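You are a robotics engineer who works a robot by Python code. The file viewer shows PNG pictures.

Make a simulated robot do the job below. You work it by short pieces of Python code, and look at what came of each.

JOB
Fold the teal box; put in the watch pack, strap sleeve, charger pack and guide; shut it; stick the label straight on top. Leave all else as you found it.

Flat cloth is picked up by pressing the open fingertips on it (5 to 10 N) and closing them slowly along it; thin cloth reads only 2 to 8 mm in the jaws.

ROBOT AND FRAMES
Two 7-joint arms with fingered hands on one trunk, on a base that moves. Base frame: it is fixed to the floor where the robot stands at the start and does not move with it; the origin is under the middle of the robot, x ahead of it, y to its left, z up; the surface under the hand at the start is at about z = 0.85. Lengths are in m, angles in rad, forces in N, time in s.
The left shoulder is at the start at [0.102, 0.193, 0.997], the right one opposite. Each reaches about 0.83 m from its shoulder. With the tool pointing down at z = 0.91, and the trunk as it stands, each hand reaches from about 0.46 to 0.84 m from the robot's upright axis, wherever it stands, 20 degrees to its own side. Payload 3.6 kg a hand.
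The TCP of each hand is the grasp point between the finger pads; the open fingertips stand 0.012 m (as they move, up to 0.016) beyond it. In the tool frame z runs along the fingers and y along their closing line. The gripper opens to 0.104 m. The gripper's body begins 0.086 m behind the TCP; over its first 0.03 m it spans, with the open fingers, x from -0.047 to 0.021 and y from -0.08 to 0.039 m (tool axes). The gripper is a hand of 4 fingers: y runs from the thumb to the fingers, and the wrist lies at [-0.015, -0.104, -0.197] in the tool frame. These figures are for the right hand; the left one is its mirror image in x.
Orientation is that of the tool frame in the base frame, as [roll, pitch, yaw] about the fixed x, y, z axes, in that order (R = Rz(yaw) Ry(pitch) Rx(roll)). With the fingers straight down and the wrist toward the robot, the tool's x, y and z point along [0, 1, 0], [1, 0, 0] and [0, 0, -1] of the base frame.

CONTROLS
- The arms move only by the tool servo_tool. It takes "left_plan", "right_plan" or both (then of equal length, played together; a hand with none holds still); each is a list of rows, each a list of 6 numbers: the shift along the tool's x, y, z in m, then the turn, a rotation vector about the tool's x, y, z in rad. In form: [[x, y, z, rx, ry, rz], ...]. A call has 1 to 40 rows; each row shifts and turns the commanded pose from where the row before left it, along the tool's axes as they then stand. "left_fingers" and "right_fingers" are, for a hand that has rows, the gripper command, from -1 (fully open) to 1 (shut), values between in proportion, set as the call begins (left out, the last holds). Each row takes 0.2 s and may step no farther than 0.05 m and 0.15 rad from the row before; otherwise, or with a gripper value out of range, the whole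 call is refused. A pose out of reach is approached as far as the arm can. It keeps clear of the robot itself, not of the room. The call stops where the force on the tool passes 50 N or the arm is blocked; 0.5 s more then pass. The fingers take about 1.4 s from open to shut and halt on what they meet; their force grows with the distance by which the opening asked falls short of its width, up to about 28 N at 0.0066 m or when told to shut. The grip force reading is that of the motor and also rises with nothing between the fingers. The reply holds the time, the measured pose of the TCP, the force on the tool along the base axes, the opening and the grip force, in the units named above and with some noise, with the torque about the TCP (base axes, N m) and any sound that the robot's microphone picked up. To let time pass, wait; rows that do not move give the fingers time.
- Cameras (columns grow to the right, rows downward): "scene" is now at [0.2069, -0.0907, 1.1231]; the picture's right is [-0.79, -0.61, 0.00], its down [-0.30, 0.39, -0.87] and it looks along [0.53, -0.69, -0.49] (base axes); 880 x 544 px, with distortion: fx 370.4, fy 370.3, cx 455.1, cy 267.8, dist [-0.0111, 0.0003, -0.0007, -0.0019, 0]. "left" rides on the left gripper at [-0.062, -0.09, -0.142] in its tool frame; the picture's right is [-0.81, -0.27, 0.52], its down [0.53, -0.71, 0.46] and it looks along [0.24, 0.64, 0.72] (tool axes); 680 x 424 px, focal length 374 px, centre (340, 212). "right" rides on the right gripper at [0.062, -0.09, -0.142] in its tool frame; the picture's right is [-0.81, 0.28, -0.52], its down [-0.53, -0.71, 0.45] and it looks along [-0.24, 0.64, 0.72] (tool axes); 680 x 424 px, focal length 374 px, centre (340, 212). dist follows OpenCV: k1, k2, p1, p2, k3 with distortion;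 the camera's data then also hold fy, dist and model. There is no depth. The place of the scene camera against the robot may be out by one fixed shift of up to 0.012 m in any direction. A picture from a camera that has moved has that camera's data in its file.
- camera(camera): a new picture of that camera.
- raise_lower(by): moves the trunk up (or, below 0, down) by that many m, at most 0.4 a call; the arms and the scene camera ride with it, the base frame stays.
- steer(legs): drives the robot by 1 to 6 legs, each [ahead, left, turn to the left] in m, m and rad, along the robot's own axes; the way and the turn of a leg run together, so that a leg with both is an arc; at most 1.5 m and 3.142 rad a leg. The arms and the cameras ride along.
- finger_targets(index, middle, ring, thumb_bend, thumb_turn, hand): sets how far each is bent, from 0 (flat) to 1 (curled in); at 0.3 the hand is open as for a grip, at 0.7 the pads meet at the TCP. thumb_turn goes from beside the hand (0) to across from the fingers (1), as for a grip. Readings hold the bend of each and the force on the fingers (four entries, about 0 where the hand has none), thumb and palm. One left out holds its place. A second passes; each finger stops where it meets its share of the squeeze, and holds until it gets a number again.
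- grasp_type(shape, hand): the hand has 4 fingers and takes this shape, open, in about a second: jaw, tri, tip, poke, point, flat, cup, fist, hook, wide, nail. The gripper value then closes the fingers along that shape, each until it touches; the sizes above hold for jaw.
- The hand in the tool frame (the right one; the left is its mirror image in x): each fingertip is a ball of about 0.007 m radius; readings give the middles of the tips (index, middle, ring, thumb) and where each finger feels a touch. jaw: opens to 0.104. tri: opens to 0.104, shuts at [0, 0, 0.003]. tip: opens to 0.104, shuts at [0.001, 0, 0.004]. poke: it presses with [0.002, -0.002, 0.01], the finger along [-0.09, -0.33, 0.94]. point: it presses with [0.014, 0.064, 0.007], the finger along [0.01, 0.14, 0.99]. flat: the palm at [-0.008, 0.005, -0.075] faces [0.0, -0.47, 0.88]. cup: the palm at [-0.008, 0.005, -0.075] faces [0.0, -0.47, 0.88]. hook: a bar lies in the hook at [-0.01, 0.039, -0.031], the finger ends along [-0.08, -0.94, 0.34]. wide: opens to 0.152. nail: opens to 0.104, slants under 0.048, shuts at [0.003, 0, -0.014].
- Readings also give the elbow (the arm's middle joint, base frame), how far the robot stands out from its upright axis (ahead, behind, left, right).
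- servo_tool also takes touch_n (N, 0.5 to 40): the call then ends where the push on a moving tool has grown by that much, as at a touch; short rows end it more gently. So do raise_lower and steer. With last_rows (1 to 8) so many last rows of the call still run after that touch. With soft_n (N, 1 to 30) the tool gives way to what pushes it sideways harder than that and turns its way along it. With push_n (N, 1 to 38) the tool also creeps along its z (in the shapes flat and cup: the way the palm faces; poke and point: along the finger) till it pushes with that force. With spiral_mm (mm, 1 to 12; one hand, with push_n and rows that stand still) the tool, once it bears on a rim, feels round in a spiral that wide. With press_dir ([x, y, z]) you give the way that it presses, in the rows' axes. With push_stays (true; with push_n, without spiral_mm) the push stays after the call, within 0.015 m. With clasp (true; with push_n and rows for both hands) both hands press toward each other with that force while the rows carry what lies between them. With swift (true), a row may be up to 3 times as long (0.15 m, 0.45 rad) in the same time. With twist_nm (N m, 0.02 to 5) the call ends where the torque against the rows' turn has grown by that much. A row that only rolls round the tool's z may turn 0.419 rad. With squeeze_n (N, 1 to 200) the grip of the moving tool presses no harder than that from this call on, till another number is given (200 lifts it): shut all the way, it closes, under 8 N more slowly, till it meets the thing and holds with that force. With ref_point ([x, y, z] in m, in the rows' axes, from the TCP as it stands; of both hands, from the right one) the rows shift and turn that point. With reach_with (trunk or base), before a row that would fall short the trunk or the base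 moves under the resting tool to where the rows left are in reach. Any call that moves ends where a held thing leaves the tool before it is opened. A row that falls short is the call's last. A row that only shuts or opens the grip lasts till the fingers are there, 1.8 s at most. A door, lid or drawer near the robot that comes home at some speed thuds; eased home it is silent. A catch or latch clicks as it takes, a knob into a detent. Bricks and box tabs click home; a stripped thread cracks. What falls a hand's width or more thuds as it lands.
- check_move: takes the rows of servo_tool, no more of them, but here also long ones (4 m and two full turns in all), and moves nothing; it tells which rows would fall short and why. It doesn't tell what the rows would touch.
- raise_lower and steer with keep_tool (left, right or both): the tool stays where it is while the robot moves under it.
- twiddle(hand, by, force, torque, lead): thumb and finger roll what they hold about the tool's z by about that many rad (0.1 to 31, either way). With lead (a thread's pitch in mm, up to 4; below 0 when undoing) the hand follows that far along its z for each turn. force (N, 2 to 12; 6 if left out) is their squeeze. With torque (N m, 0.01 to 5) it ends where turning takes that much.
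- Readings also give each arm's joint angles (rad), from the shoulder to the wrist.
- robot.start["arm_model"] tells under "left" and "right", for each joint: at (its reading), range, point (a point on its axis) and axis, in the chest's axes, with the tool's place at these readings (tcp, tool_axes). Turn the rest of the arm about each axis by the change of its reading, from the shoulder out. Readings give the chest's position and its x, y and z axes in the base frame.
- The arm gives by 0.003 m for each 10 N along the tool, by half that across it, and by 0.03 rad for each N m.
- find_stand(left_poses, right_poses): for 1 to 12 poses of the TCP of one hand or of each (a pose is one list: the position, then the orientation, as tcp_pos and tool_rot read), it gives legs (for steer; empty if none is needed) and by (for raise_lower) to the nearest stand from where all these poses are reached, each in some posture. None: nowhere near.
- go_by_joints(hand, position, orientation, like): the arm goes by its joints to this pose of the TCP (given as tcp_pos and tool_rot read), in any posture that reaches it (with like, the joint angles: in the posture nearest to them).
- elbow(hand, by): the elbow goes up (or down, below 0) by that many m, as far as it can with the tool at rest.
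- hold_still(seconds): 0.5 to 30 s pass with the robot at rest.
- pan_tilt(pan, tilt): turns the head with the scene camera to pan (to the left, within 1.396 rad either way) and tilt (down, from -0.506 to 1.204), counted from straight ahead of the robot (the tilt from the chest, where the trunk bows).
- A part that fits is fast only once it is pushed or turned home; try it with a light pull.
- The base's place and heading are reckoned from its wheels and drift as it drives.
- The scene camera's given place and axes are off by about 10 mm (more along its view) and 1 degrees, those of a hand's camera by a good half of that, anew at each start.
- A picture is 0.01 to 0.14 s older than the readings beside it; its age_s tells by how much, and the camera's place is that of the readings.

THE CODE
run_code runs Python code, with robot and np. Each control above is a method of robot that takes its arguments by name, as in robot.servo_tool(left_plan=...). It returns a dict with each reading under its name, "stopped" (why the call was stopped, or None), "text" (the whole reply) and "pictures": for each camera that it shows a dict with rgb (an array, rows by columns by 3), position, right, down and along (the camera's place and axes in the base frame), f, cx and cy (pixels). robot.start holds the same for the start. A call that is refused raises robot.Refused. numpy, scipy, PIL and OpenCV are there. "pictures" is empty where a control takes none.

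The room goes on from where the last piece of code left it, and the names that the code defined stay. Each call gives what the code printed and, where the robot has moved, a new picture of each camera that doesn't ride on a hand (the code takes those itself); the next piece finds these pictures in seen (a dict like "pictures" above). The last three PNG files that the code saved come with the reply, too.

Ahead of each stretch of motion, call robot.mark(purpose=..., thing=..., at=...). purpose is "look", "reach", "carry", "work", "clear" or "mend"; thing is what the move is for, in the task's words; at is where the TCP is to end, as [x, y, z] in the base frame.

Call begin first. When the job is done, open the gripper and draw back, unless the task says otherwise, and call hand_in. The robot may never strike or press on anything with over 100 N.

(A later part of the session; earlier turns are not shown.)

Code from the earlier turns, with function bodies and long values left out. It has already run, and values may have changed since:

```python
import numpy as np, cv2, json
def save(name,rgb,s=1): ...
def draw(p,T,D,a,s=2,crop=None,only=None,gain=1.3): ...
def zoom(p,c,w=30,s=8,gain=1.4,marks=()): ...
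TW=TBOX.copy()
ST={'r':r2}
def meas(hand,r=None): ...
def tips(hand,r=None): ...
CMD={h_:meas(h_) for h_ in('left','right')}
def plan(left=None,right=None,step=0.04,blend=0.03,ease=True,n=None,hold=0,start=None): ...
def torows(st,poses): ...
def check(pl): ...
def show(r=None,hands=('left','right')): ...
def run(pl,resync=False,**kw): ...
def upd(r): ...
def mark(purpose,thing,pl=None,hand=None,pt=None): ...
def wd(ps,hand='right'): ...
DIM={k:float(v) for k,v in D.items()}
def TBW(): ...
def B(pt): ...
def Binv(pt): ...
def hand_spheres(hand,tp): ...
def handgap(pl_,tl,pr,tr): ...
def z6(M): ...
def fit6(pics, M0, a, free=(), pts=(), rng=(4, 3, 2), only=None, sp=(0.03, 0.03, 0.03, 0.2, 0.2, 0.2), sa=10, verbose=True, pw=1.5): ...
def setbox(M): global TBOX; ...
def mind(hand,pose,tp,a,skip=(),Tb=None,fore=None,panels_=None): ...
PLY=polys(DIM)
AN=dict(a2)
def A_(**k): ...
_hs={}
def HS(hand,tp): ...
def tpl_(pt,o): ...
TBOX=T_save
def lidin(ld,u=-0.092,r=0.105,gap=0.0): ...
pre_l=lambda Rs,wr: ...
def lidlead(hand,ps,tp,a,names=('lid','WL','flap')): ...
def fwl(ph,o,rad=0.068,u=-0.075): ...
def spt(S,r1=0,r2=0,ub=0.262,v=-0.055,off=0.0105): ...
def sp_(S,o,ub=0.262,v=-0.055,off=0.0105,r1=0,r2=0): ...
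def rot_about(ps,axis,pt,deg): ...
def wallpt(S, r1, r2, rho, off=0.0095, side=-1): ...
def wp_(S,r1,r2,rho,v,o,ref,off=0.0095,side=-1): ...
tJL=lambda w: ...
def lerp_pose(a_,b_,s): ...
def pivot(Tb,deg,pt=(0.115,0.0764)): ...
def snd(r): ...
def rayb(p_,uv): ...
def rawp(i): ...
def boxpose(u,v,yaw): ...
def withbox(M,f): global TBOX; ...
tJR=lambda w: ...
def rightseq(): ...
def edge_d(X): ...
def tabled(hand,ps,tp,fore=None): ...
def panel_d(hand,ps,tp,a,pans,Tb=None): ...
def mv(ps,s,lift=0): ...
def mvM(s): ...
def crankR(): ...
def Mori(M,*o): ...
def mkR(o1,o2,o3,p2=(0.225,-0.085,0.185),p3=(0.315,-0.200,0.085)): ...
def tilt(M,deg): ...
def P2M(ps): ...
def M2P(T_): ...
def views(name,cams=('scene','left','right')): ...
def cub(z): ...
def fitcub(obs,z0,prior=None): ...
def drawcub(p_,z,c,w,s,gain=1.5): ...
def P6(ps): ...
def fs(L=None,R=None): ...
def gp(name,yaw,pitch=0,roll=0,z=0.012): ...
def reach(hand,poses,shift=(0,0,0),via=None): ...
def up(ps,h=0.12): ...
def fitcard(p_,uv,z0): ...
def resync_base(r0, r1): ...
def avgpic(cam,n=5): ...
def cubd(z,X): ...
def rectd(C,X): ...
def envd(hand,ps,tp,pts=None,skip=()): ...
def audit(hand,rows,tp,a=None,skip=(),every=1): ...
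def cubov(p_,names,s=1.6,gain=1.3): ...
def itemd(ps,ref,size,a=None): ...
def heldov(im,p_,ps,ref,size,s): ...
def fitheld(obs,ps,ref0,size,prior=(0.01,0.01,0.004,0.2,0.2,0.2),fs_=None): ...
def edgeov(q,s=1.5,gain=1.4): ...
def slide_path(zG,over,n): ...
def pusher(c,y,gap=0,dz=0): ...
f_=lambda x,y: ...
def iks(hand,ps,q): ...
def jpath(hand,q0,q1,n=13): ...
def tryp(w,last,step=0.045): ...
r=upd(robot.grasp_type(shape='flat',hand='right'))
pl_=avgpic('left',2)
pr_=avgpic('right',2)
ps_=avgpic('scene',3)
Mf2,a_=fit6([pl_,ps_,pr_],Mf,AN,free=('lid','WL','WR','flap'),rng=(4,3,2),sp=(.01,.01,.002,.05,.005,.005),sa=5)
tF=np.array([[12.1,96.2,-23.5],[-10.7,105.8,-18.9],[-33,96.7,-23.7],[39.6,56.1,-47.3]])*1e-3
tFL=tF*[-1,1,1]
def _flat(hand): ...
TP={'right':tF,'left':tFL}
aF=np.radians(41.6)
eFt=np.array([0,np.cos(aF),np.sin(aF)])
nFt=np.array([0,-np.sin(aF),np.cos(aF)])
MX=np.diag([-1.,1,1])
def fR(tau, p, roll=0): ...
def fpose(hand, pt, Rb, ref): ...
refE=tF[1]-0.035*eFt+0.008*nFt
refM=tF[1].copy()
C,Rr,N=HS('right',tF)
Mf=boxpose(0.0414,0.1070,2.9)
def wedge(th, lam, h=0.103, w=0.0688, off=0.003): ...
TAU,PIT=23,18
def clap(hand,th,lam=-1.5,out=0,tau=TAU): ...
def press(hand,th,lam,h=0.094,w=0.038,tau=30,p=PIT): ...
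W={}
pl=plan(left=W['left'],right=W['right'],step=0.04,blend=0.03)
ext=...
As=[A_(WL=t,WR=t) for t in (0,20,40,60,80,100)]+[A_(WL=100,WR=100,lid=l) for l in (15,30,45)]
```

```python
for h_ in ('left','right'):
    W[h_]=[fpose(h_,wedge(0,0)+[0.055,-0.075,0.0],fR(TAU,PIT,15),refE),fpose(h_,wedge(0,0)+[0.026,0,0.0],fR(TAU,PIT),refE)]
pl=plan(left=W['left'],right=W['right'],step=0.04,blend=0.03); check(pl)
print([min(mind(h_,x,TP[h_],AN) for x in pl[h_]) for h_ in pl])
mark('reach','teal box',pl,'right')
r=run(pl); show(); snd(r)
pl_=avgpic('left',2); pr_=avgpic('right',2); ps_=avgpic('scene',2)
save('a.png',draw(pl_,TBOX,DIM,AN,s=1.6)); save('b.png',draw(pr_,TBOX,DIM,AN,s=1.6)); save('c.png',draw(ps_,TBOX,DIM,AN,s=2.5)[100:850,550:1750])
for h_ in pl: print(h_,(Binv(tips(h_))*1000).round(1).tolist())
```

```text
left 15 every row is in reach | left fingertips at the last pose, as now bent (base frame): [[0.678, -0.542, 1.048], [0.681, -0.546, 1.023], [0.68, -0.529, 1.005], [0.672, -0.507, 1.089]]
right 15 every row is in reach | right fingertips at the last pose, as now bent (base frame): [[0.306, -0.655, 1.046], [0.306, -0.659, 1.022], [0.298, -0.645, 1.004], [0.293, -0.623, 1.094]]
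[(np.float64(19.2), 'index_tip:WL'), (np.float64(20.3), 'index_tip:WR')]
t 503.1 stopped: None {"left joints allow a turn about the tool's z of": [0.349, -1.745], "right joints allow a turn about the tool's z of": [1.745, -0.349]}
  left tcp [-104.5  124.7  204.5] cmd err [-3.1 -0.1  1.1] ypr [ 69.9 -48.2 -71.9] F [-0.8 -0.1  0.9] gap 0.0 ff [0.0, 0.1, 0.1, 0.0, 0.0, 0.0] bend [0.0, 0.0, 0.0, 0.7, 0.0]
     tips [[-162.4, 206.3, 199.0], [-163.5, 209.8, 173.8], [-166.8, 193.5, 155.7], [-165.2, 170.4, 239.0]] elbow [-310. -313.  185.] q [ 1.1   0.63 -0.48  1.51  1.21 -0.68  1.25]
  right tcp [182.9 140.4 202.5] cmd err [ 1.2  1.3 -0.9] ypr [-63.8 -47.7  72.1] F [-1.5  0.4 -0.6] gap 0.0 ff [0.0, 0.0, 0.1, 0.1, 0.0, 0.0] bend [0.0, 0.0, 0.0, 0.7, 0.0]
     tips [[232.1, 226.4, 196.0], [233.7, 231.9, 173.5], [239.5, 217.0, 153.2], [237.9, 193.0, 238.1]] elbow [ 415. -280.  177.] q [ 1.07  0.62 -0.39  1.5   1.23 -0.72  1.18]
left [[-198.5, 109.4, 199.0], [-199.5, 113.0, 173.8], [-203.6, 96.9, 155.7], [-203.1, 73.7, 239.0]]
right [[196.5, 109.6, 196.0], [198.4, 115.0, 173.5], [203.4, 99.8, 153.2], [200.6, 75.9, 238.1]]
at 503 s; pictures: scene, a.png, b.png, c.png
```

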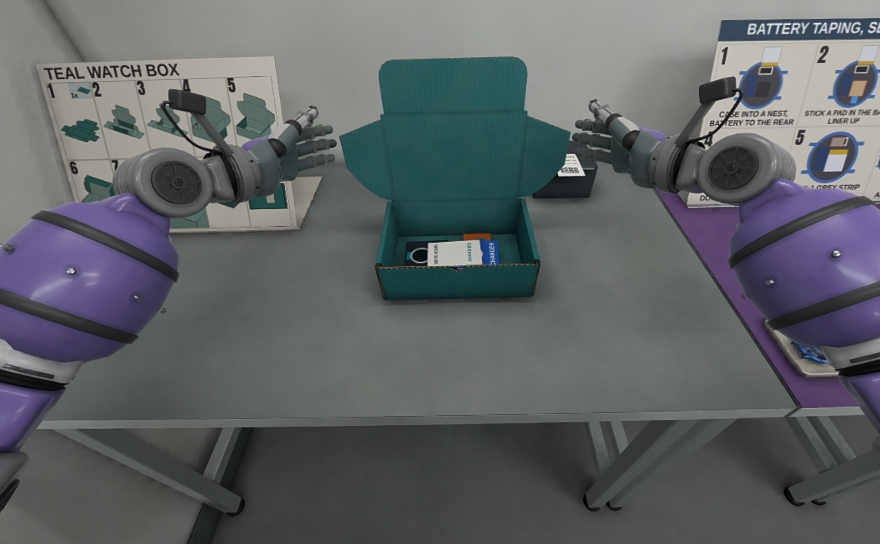

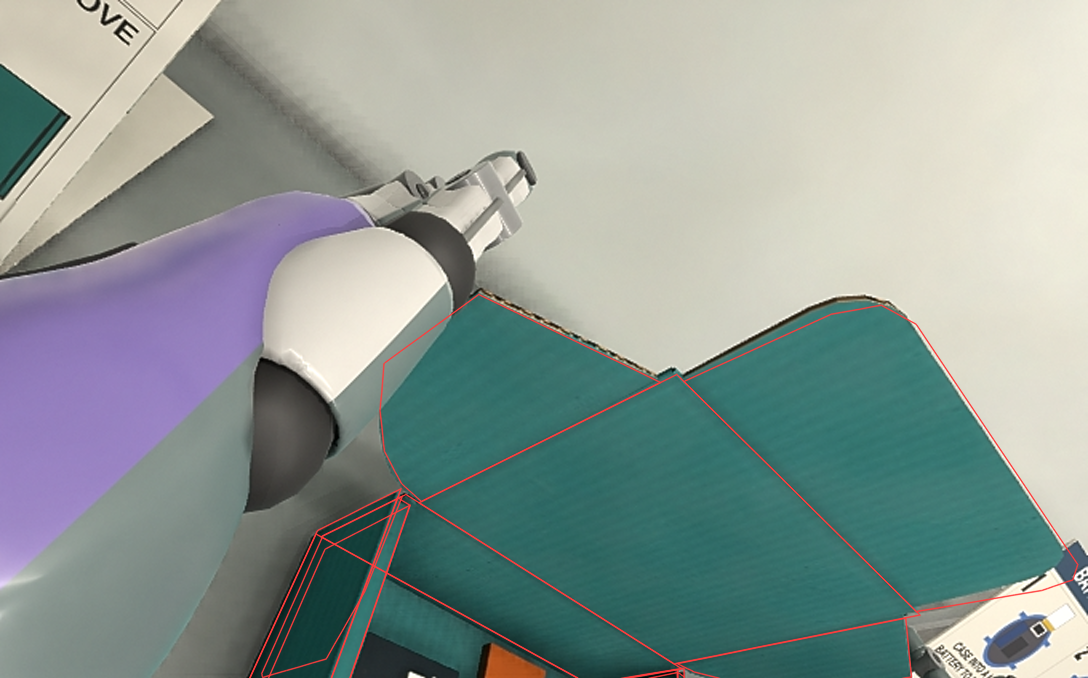

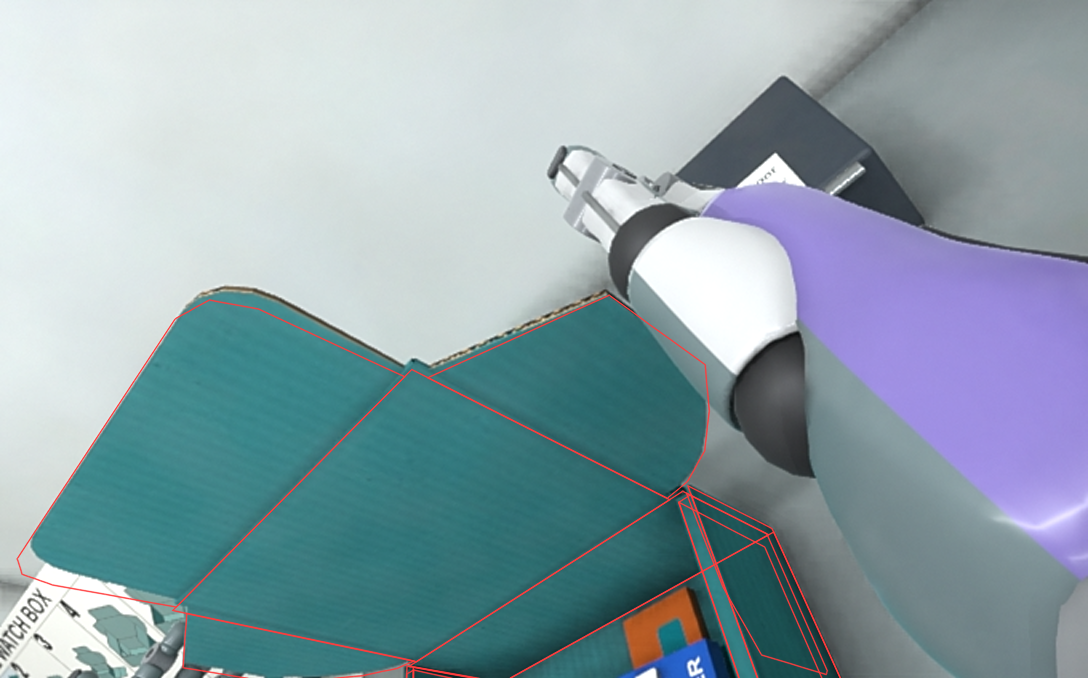

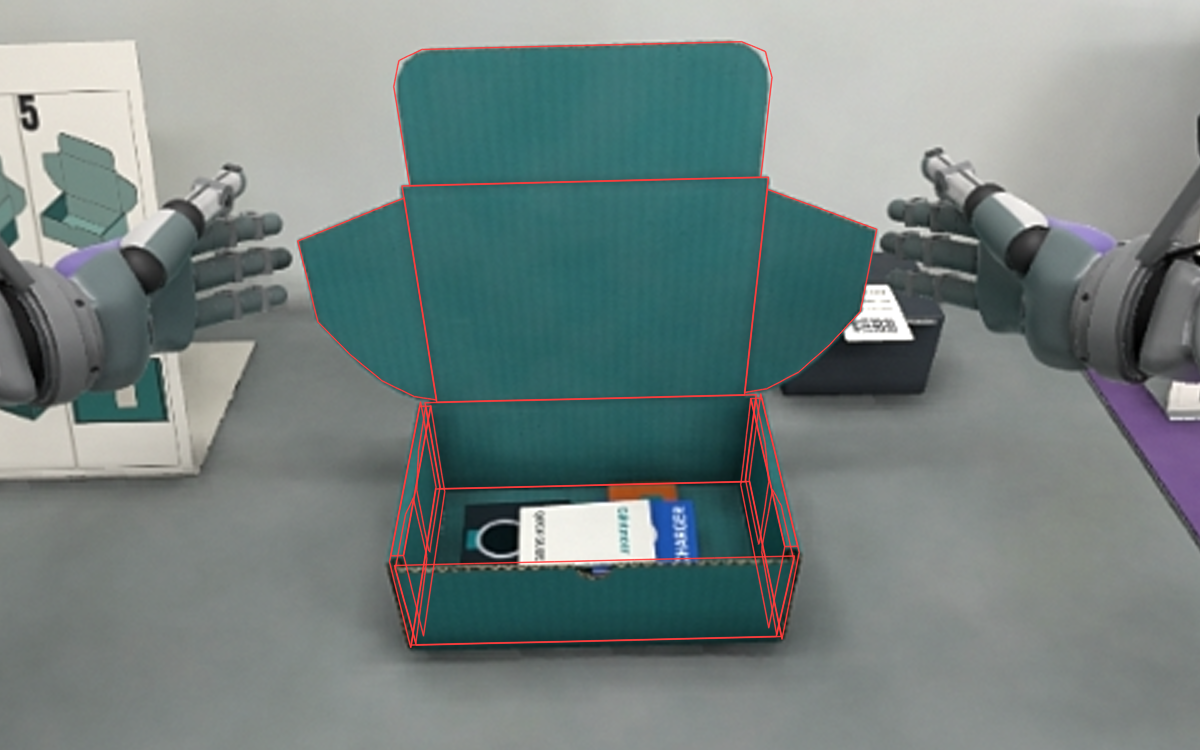

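```python
M_,a_=fit6([pl_,ps_,pr_],Mf,A_(lid=-2,flap=0),free=('lid','WL','WR','flap'),rng=(4,3,2),sp=(.01,.01,.001,.05,.003,.003),sa=5)
for h_ in ('left','right'): CMD[h_]=meas(h_)
pl={h_:[clap(h_,0,-2,out=o) for o in (0.019,0.010,0.003,0.0)]+[clap(h_,t,l,out=o) for t,l,o in ((4,-1,-0.001),(10,0,-0.001),(17,0,-0.001),(24,0,-0.001),(30,0,-0.001))] for h_ in ('left','right')}
mark('work','teal box',pl,'right')
r=run(pl); show(); snd(r)
def look(a,free=('lid','WL','WR','flap'),M=None,rng=(6,4,2),sp=(.01,.01,.002,.05,.02,.02),crop=(100,850,550,1750)):
    global pl_,pr_,ps_
    pl_=avgpic('left',2); pr_=avgpic('right',2); ps_=avgpic('scene',2)
    M_,a_=fit6([pl_,ps_,pr_],Mf if M is None else M,a,free=free,rng=rng,sp=sp,sa=10) if free is not None else (Mf if M is None else M,a)
    save('a.png',np.hstack([draw(pl_,TW@M_,DIM,a_,s=1.15),draw(pr_,TW@M_,DIM,a_,s=1.15)])); save('c.png',draw(ps_,TW@M_,DIM,a_,s=2.5)[crop[0]:crop[1],crop[2]:crop[3]])
    return M_,a_
M_,a_=look(A_(lid=0,WL=30,WR=30,flap=0))
```

```text
base at [ 42.4 108.2   0.2] yaw,roll,pitch [ 2.7 -0.1  1.1] {'lid': -3.5, 'WL': -0.8, 'WR': 4.7, 'flap': 0.9} n [62, 83, 43] rms 0.87
t 505.4 stopped: None {'left_touch': [None, None, [0.032, 0.0845, -0.0331], None], 'right_touch': [None, None, [-0.0329, 0.0775, -0.0374], None], "left joints allow a turn about the tool's z of": [0.349, -2.094], "right joints allow a turn about the tool's z of": [2.094, -0.349]}
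  left tcp [-64.8  92.2 202.3] cmd err [ 0.2  0.4 -1.1] ypr [ 70.1 -48.3 -72. ] F [-3.8  0.5  0.3] gap 0.0 ff [0.0, 0.3, 3.7, 0.1, 0.1, 0.0] bend [0.0, 0.0, 0.0, 0.7, 0.0]
     tips [[-122.8, 173.7, 196.8], [-125.4, 177.0, 171.3], [-130.2, 162.8, 154.1], [-125.6, 137.7, 236.7]] elbow [-310. -331.  165.] q [ 1.01  0.63 -0.48  1.72  0.98 -0.69  1.49]
  right tcp [149.7 101.3 202.2] cmd err [ 0.9 -1.3 -1.2] ypr [-62.9 -47.1  71.9] F [ 2.3 -0.3  0. ] gap 0.0 ff [0.0, 0.1, 3.0, 0.0, 0.1, 0.0] bend [0.0, 0.0, 0.0, 0.7, 0.0]
     tips [[198.5, 187.5, 195.8], [201.0, 192.2, 172.4], [207.3, 178.1, 153.7], [204.3, 154.2, 238.0]] elbow [ 421. -298.  161.] q [ 0.97  0.63 -0.4   1.71  1.04 -0.73  1.4 ]
base at [ 45.6 100.7   2. ] yaw,roll,pitch [ 3.5  0.  -0.3] {'lid': 3.4, 'WL': 18.1, 'WR': 26.3, 'flap': 3.5} n [19, 72, 47] rms 1.06
at 506 s; pictures: scene, a.png, c.png
```

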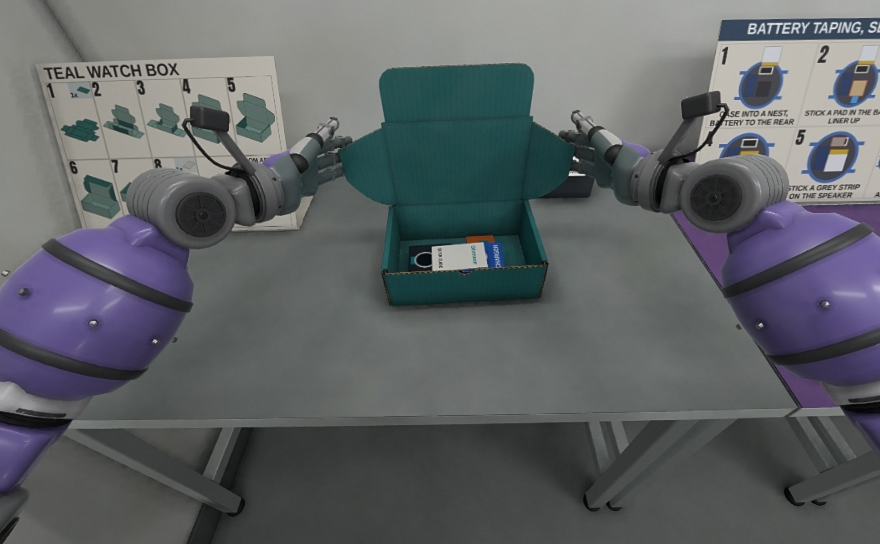

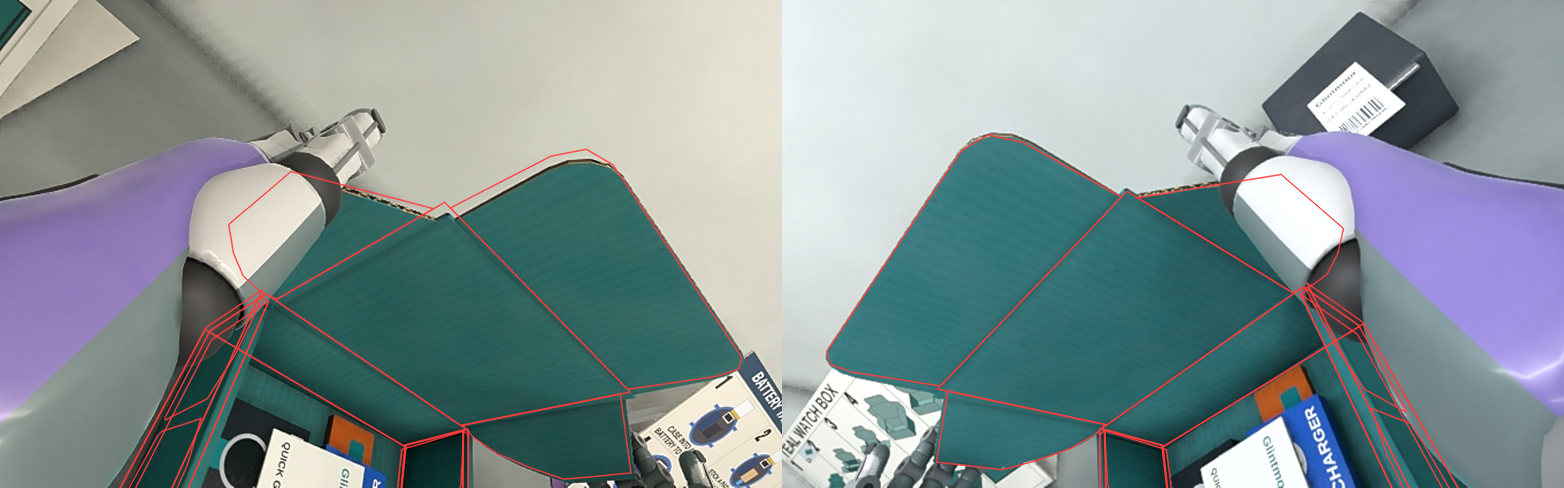

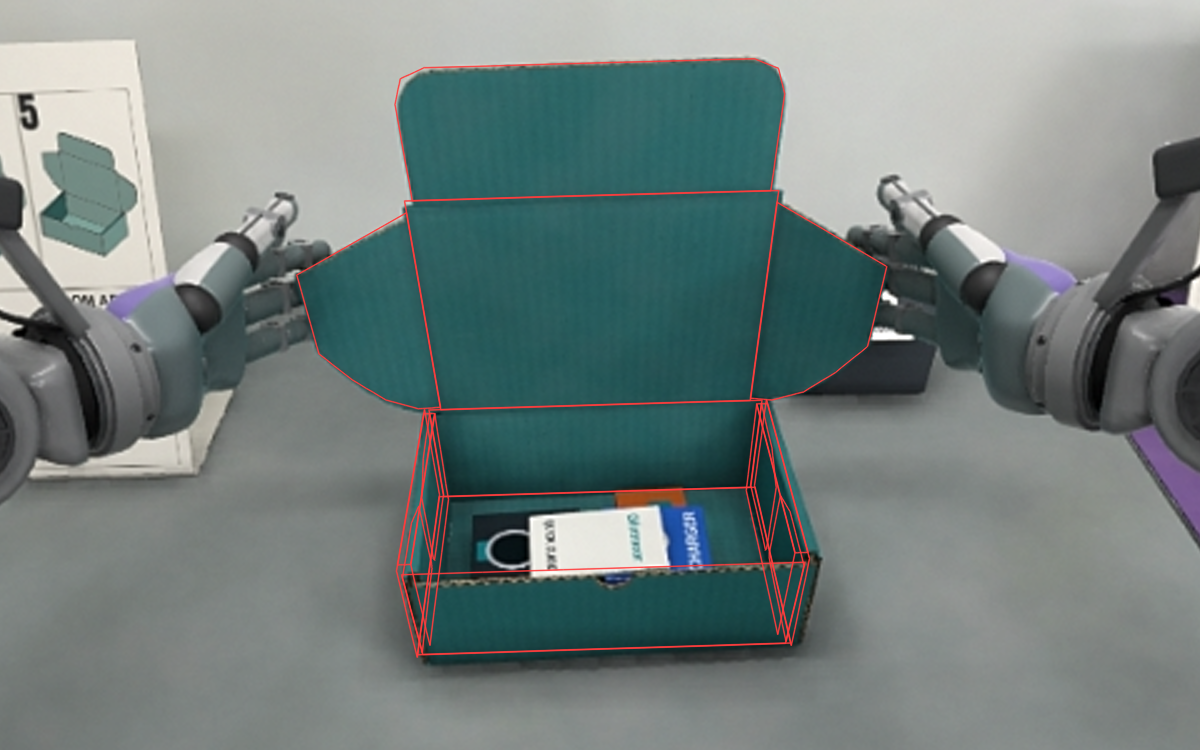

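```python
best=[]
for yaw in (5,6.5,8):
    for wl in (8,18):
        M_,a_=fit6([pl_,ps_,pr_],boxpose(0.050,0.099,yaw),A_(lid=3,WL=wl,WR=28,flap=1),free=('lid','WL','WR','flap'),rng=(6,4,3,2),sp=(.01,.01,.002,.05,.01,.01),sa=10); best.append((M_,a_))
M_,a_=best[2]
save('a.png',np.hstack([draw(pl_,TW@M_,DIM,a_,s=1.15),draw(pr_,TW@M_,DIM,a_,s=1.15)])); save('c.png',draw(ps_,TW@M_,DIM,a_,s=2.5)[100:850,550:1750])
```

```text
base at [49.7 99.9  0.6] yaw,roll,pitch [ 4.6 -0.1  1.8] {'lid': 2.0, 'WL': 10.9, 'WR': 37.5, 'flap': 4.3} n [57, 84, 50] rms 0.79
base at [49.7 99.9  0.6] yaw,roll,pitch [ 4.6 -0.1  1.8] {'lid': 2.0, 'WL': 11.0, 'WR': 37.5, 'flap': 4.3} n [57, 84, 50] rms 0.79
base at [49.7 99.9  0.6] yaw,roll,pitch [ 4.6 -0.1  1.8] {'lid': 2.0, 'WL': 10.9, 'WR': 37.5, 'flap': 4.3} n [57, 84, 50] rms 0.79
base at [49.7 99.9  0.6] yaw,roll,pitch [ 4.6 -0.1  1.8] {'lid': 2.0, 'WL': 19.1, 'WR': 37.6, 'flap': 4.3} n [57, 84, 49] rms 0.79
base at [ 49.5 100.2   0.4] yaw,roll,pitch [ 4.6 -0.1  1.9] {'lid': 1.9, 'WL': 11.1, 'WR': 36.9, 'flap': 4.2} n [54, 84, 52] rms 0.79
base at [ 49.6 100.2   0.4] yaw,roll,pitch [ 4.6 -0.1  1.9] {'lid': 1.9, 'WL': 18.9, 'WR': 37.1, 'flap': 4.2} n [56, 84, 51] rms 0.8
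at 506 s; pictures: a.png, c.png
```

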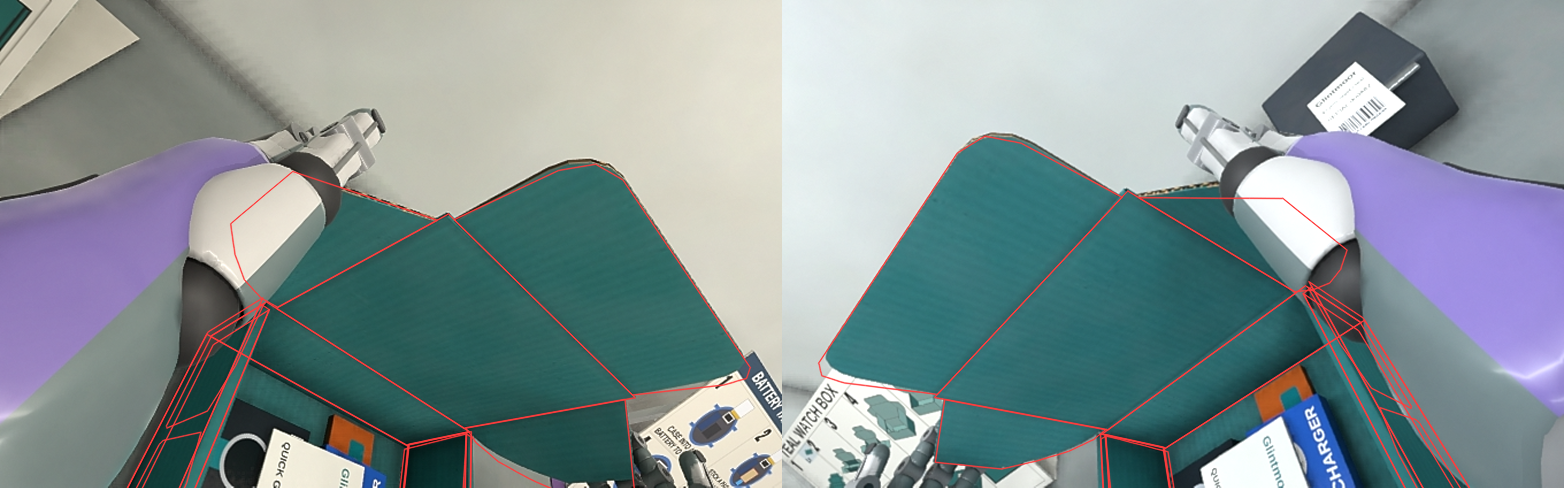

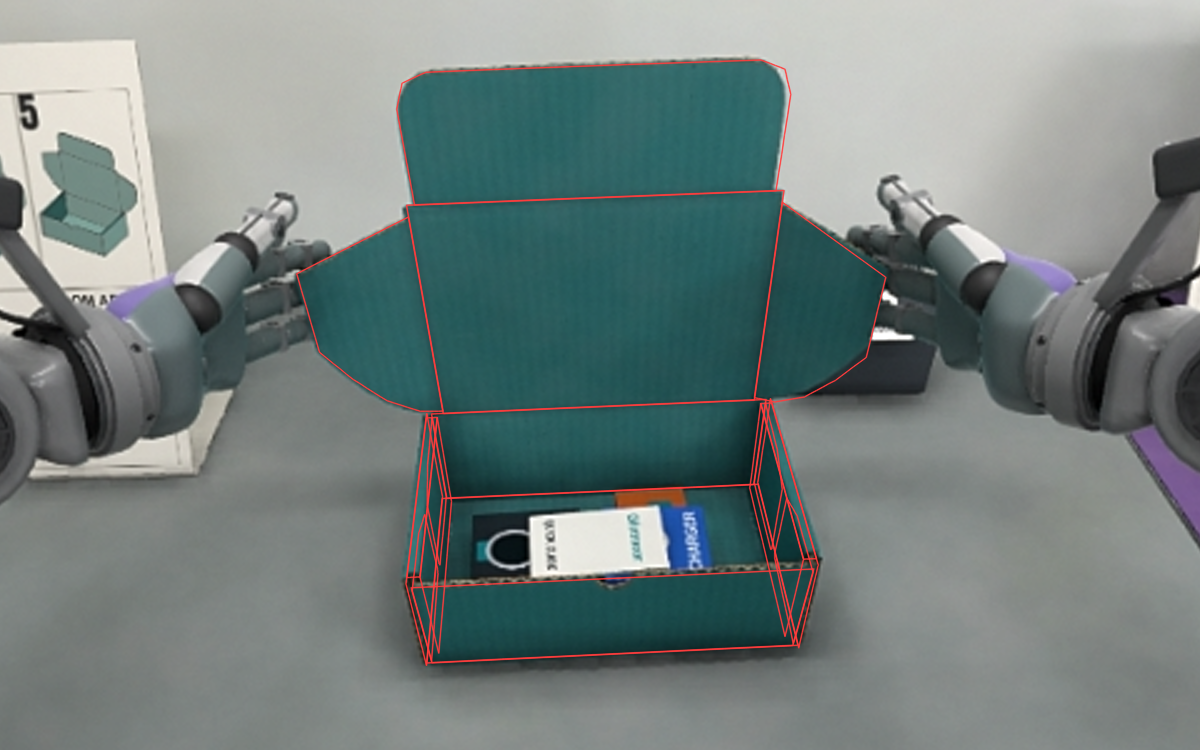

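```python
def touchpts(h_,r=None):
    r=r or ST['r']; p_,R=meas(h_,r); return [None if t is None else p_+R@np.array(t) for t in r.get(h_+'_touch',[None]*4)]
Mf=boxpose(0.0495,0.1000,4.6); setbox(Mf)
def wingstate(h_,lam):
    out=[]
    for t in touchpts(h_):
        if t is None: continue
        b=Binv(t)*[1 if h_=='right' else -1,1,1]; l=np.radians(lam); d=b-[0.1068,0.0764,0.0805]
        hh=-d[1]*np.sin(l)+d[2]*np.cos(l); f=-d[1]*np.cos(l)-d[2]*np.sin(l); rr=np.hypot(d[0],f)
        out.append((round(hh*1000),round(rr*1000,1),round(np.degrees(np.arctan2(f,d[0])+np.arcsin(0.003/rr)),1)))
    return out
for h_ in ('left','right'): print(h_,wingstate(h_,3.2),[(Binv(t)*1000).round(1) for t in touchpts(h_) if t is not None])
for nm,p_,fr in (('l',pl_,('WR',)),('r',pr_,('WL',)),('l',pl_,('WL',)),('r',pr_,('WR',))):
    print(nm,end=' '); fit6([p_],M_,A_(lid=2,WL=13,WR=28,flap=3),free=fr+('lid',),rng=(5,3,2),sp=(.002,.002,.001,.01,.003,.003),sa=15)
```

```text
left [(79, np.float64(70.1), np.float64(11.1))] [array([-176.1,   61.4,  159.1])]
right [(83, np.float64(66.8), np.float64(29.1))] [array([166.5,  42. , 161.2])]
l base at [50.7 98.7  1.2] yaw,roll,pitch [ 4.9 -0.2  1.2] {'WR': 28.0, 'lid': 2.4} n [66] rms 0.9
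r base at [ 46.2 102.7   0.9] yaw,roll,pitch [5.5 0.1 0.6] {'WL': 11.3, 'lid': 3.1} n [78] rms 0.97
l base at [50.6 98.6  1.3] yaw,roll,pitch [ 4.9 -0.2  1.2] {'WL': 13.0, 'lid': 2.5} n [65] rms 0.87
r base at [ 46.3 102.8   0.9] yaw,roll,pitch [5.4 0.1 0.7] {'WR': 28.0, 'lid': 3.1} n [77] rms 0.98
at 506 s; pictures: none, as the robot has not moved
```

```python
def edge_rows(h_,th0,th1,l0,l1,n,hh=0.081,inw=0.0):
    c=CMD[h_]; sg=np.array([1 if h_=='right' else -1,1,1]); Rb=TBW()[:3,:3]; out=[]
    for s in np.linspace(0,1,n+1)[1:]:
        d=(wedge(th0+(th1-th0)*s,l0+(l1-l0)*s,hh)-wedge(th0,l0,hh)-[inw*min(1,2*s),0,0])*sg
        out.append((c[0]+Rb@d,c[1]))
    return out
pl={'left':edge_rows('left',11,50,3,0,7,inw=0.001),'right':edge_rows('right',29,50,3,0,7)}
mark('work','teal box',pl,'left')
r=run(pl); show(); snd(r)
M_,a_=look(A_(lid=1,WL=45,WR=50,flap=2),sp=(.01,.01,.002,.05,.01,.01))
Mf=boxpose(*z6(M_)[:2],np.degrees(z6(M_)[3])); setbox(Mf)
for h_ in ('left','right'): print(h_,wingstate(h_,a_['lid']+np.degrees(z6(M_)[5])))
```

```text
t 507.6 stopped: None {'left_touch': [None, None, [0.0326, 0.0777, -0.0352], None], 'right_touch': [[0.0102, 0.0756, -0.0351], None, [-0.0332, 0.0931, -0.0185], None], "left joints allow a turn about the tool's z of": [2.618, -2.443], "right joints allow a turn about the tool's z of": [2.443, -0.349]}
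  left tcp [-39.2  58.3 203.9] cmd err [ 0.4  1.  -0.2] ypr [ 70.1 -48.3 -72. ] F [-3.9 -0.4 -0.2] gap 0.0 ff [0.1, 0.1, 3.2, 0.0, 0.0, 0.0] bend [0.0, 0.0, 0.02, 0.7, 0.0]
     tips [[-97.2, 139.8, 198.4], [-99.8, 143.2, 172.9], [-99.7, 126.6, 154.9], [-100.0, 103.9, 238.3]] elbow [-305. -347.  148.] q [ 0.92  0.61 -0.45  1.88  0.83 -0.75  1.63]
  right tcp [136.2  84.1 205.5] cmd err [ 1.2 -1.5  0.3] ypr [-63.2 -47.5  72. ] F [ 1.4 -0.  -0.4] gap 0.0 ff [1.0, 0.1, 1.0, 0.0, 0.1, 0.0] bend [0.0, 0.0, 0.01, 0.7, 0.0]
     tips [[187.8, 172.3, 200.2], [187.1, 175.1, 175.5], [189.5, 160.4, 157.9], [190.8, 137.1, 241.1]] elbow [ 419. -304.  152.] q [ 0.93  0.62 -0.39  1.8   0.96 -0.75  1.49]
base at [67.6 93.3  1.7] yaw,roll,pitch [10.2 -0.5  0.1] {'lid': 0.6, 'WL': 30.4, 'WR': 67.7, 'flap': 4.1} n [22, 30, 20] rms 1.08
left [(82, np.float64(68.6), np.float64(30.6))]
right [(125, np.float64(47.8), np.float64(64.7)), (76, np.float64(39.0), np.float64(63.5))]
at 508 s; pictures: scene, a.png, c.png
```

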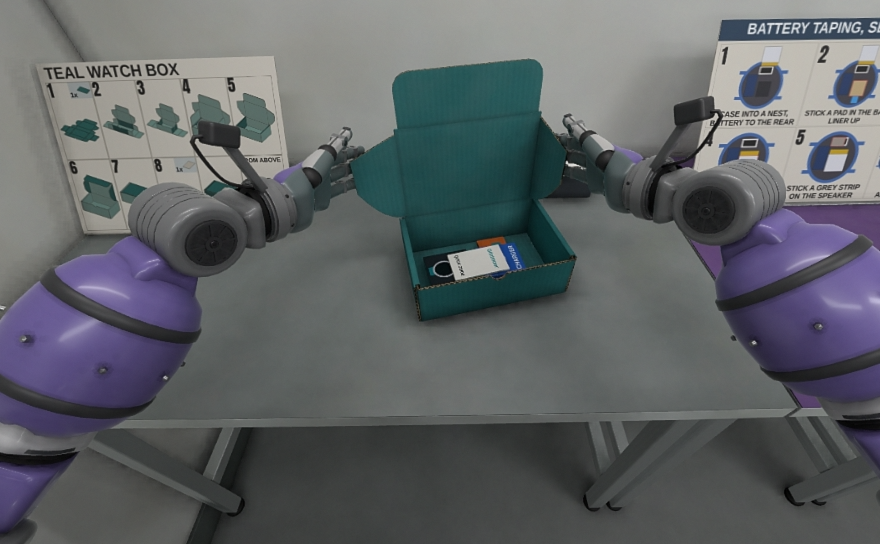

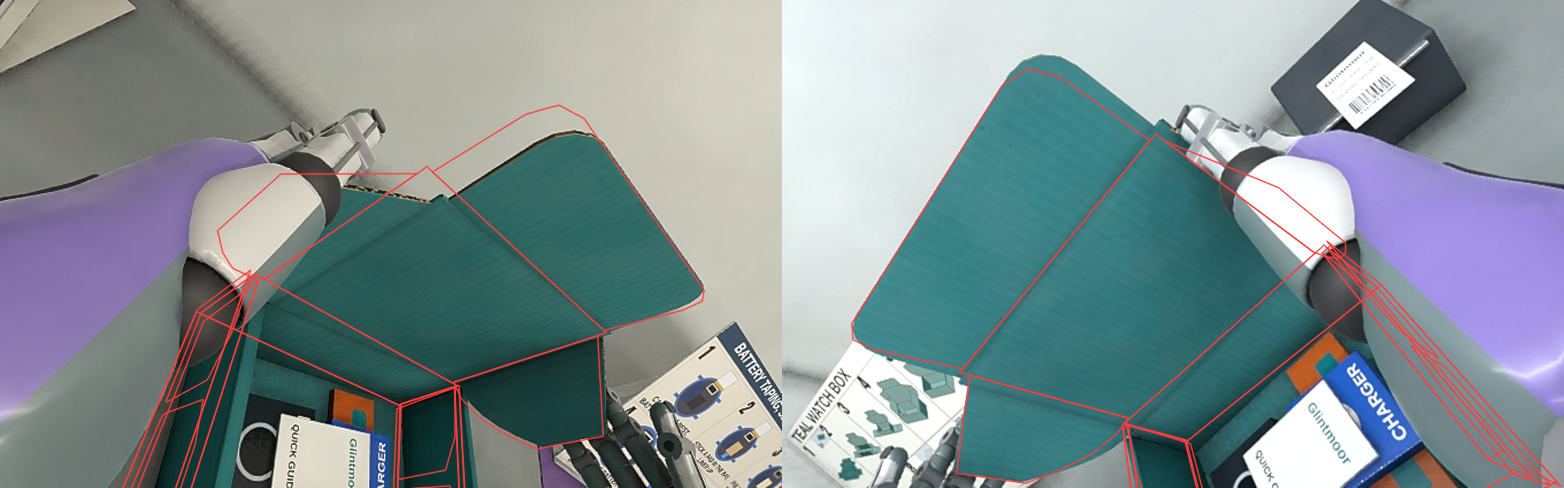

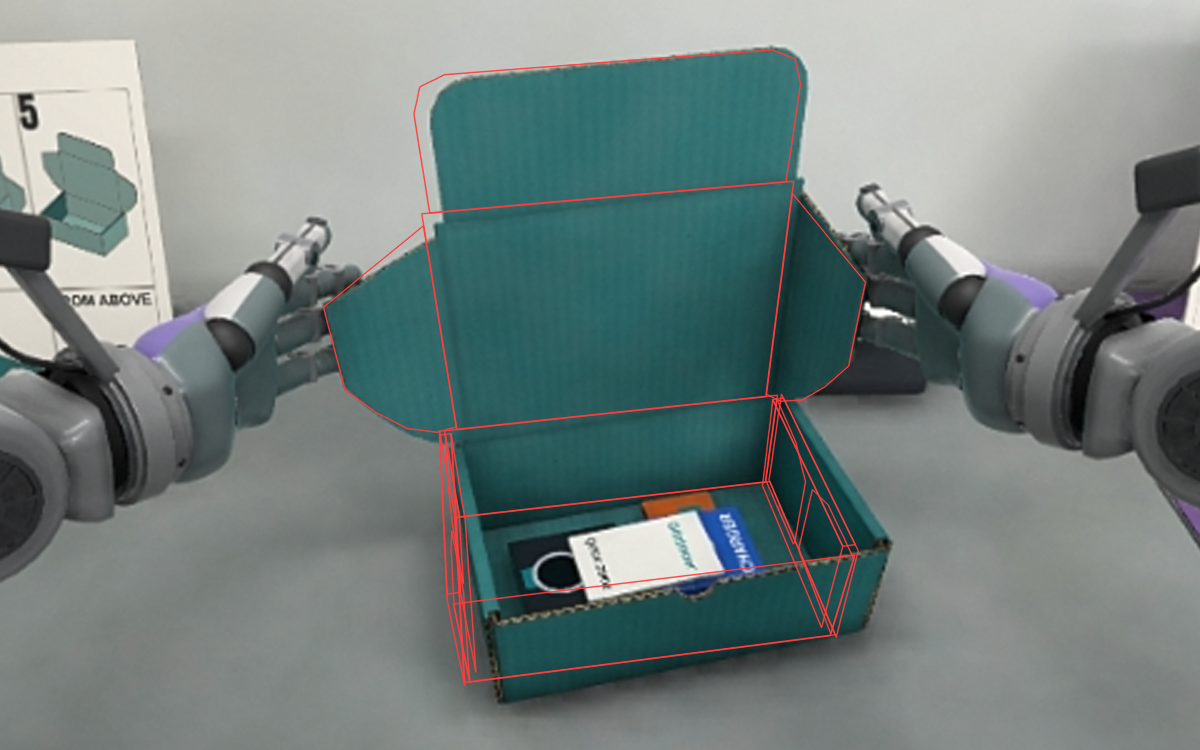

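```python
for yaw,u in ((14,0.078),(16,0.080),(18,0.085)):
    M_,a_=fit6([pl_,ps_,pr_],boxpose(u,0.090,yaw),A_(lid=2,WL=8,WR=65,flap=2),free=('lid','WL','WR','flap'),rng=(8,6,4,3,2),sp=(.01,.01,.002,.05,.01,.01),sa=10)
    if yaw==16: Mk,ak=M_,a_
M_,a_=Mk,ak
save('a.png',np.hstack([draw(pl_,TW@M_,DIM,a_,s=1.15),draw(pr_,TW@M_,DIM,a_,s=1.15)])); save('c.png',draw(ps_,TW@M_,DIM,a_,s=2.5)[100:850,550:1750])
Mf=boxpose(*z6(M_)[:2],np.degrees(z6(M_)[3])); setbox(Mf)
for h_ in ('left','right'): print(h_,wingstate(h_,a_['lid']+np.degrees(z6(M_)[5])),[(Binv(t)*1000).round(1) for t in touchpts(h_) if t is not None],(Binv(tips(h_))*1000).round().tolist())
```

```text
base at [81.  91.  -0.3] yaw,roll,pitch [15.1 -0.1  2. ] {'lid': -2.4, 'WL': 12.4, 'WR': 78.4, 'flap': 4.6} n [44, 85, 48] rms 0.81
base at [81.  91.  -0.3] yaw,roll,pitch [15.1 -0.1  2. ] {'lid': -2.4, 'WL': 12.4, 'WR': 78.4, 'flap': 4.6} n [44, 85, 48] rms 0.81
base at [81.3 91.2 -0.3] yaw,roll,pitch [15.2 -0.1  2. ] {'lid': -2.4, 'WL': 12.2, 'WR': 78.6, 'flap': 4.4} n [45, 82, 47] rms 0.82
left [(82, np.float64(70.0), np.float64(14.0))] [array([-175.4,   63. ,  162.2])] [[-159.0, 93.0, 198.0], [-161.0, 97.0, 173.0], [-165.0, 81.0, 155.0], [-171.0, 59.0, 238.0]]
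right [(124, np.float64(51.4), np.float64(78.5)), (76, np.float64(41.6), np.float64(79.1))] [array([119.9,  27.6, 205.3]), array([117.6,  36.8, 156.5])] [[124.0, 51.0, 200.0], [124.0, 54.0, 176.0], [123.0, 39.0, 158.0], [118.0, 16.0, 241.0]]
at 508 s; pictures: a.png, c.png
```

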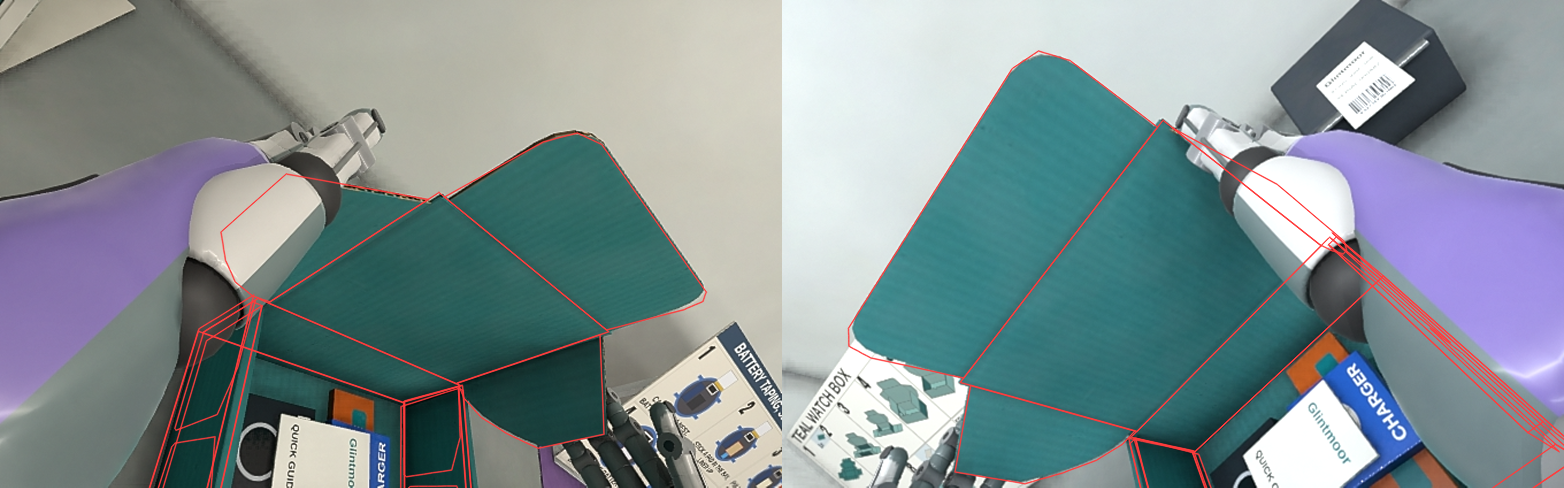

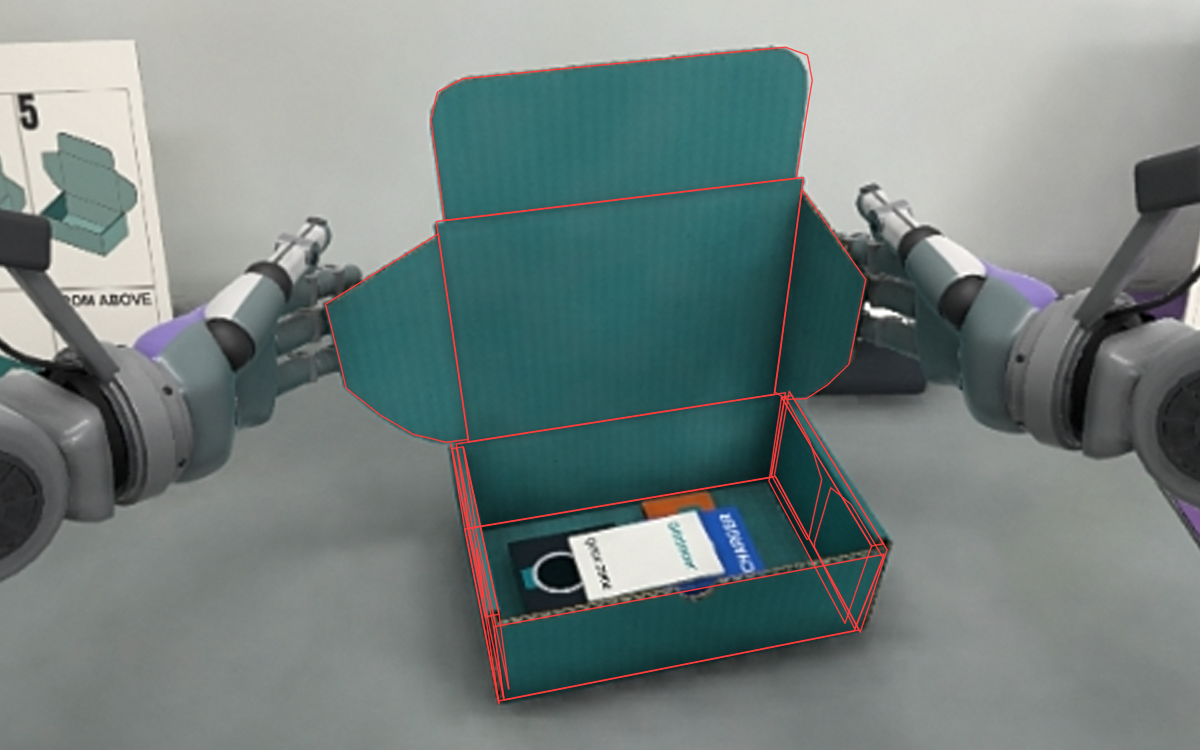

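```python
AN.update(lid=-0.5,WL=13,WR=78.5,flap=2)
def rigid(hand,ps,lam,l0=0):
    return rot_about(ps,TBW()[:3,0],B([0,0.0764,0.0805]),lam-l0)
def flush(hand,th,h,w,p,lam=0,tip=2,off=0.0103): return rigid(hand,fpose(hand,wedge(th,0,h,w,off),fR(90-th,p),tF[tip]),lam)
tR=flush('right',90,0.077,0.038,43)
print((Binv(tF@tR[1].T+tR[0])*1000).round(),mind('right',tR,tF,A_(WR=90),panels_=[k for k in PLY if k!='WR']))
for th in (93,96):
  for pt in (43,55):
    rowsR=[tR]+[flush('right',th,0.077,0.038,pt,l) for l in (0,14,28,40)]
    rowsL=[CMD['left']]+[flush('left',th,0.077,0.045,pt,l) for l in (0,14,28,40)]
    print(th,pt,[handgap(x,tFL,y,tF) for x,y in zip(rowsL[1::3],rowsR[1::3])],[mind(h_,rw[-1],TP[h_],A_(WL=th,WR=th,lid=40),panels_=[k for k in PLY if k[0]!='W']) for h_,rw in (('left',rowsL),('right',rowsR))],wd(rowsR[1::3]),wd(rowsL[1::3],'left'))
    print(robot.check_move(left_plan=torows(CMD['left'],rowsL),right_plan=torows(CMD['right'],rowsR))['text'][:420])
```

```text
[[117.  69. 191.]
 [120.  61. 167.]
 [117.  38. 157.]
 [108.  54. 242.]] (np.float64(6.5), 'index_tip:lid')
93 43 [(100, 'wrist', 'wrist'), (100, 'wrist', 'wrist')] [(np.float64(11.5), 'index_tip:lid'), (np.float64(6.0), 'index_tip:lid')] [0.447 0.393] [0.434 0.408]
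every row is in reach
left fingertips at the last pose, as now bent (base frame): [[0.513, -0.427, 1.005], [0.52, -0.434, 0.981], [0.51, -0.428, 0.96], [0.483, -0.395, 1.035]]
right fingertips at the last pose, as now bent (base frame): [[0.311, -0.545, 1.01], [0.316, -0.553, 0.987], [0.315, -0.542, 0.966], [0.302, -0.502, 1.041]]
93 55 [(104, 'wrist', 'wrist'), (104, 'wrist', 'wrist')] [(np.float64(6.5), 'index_tip:lid'), (np.float64(0.7), 'thumb_tip:flap')] [0.491 0.377] [0.469 0.387]
every row is in reach
left fingertips at the last pose, as now bent (base frame): [[0.518, -0.435, 1.004], [0.522, -0.438, 0.978], [0.51, -0.428, 0.96], [0.492, -0.409, 1.042]]
right fingertips at the last pose, as now bent (base frame): [[0.315, -0.554, 1.008], [0.318, -0.557, 0.984], [0.315, -0.543, 0.966], [0.309, -0.517, 1.047]]
96 43 [(76, 'wrist', 'wrist'), (76, 'wrist', 'wrist')] [(np.float64(11.6), 'index_tip:lid'), (np.float64(6.1), 'index_tip:lid')] [0.446 0.391] [0.441 0.416]
every row is in reach
left fingertips at the last pose, as now bent (base frame): [[0.513, -0.427, 1.004], [0.519, -0.434, 0.981], [0.508, -0.429, 0.96], [0.482, -0.395, 1.035]]
right fingertips at the last pose, as now bent (base frame): [[0.311, -0.544, 1.009], [0.316, -0.552, 0.987], [0.317, -0.541, 0.966], [0.303, -0.502, 1.041]]
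96 55 [(86, 'wrist', 'wrist'), (86, 'wrist', 'wrist')] [(np.float64(6.6), 'thumb_tip:flap'), (np.float64(0.6), 'thumb_tip:flap')] [0.49  0.375] [0.475 0.394]
every row is in reach
left fingertips at the last pose, as now bent (base frame): [[0.518, -0.434, 1.003], [0.521, -0.437, 0.978], [0.508, -0.429, 0.959], [0.492, -0.409, 1.042]]
right fingertips at the last pose, as now bent (base frame): [[0.315, -0.553, 1.008], [0.318, -0.556, 0.984], [0.317, -0.541, 0.965], [0.309, -0.517, 1.047]]
at 508 s; pictures: scene
```

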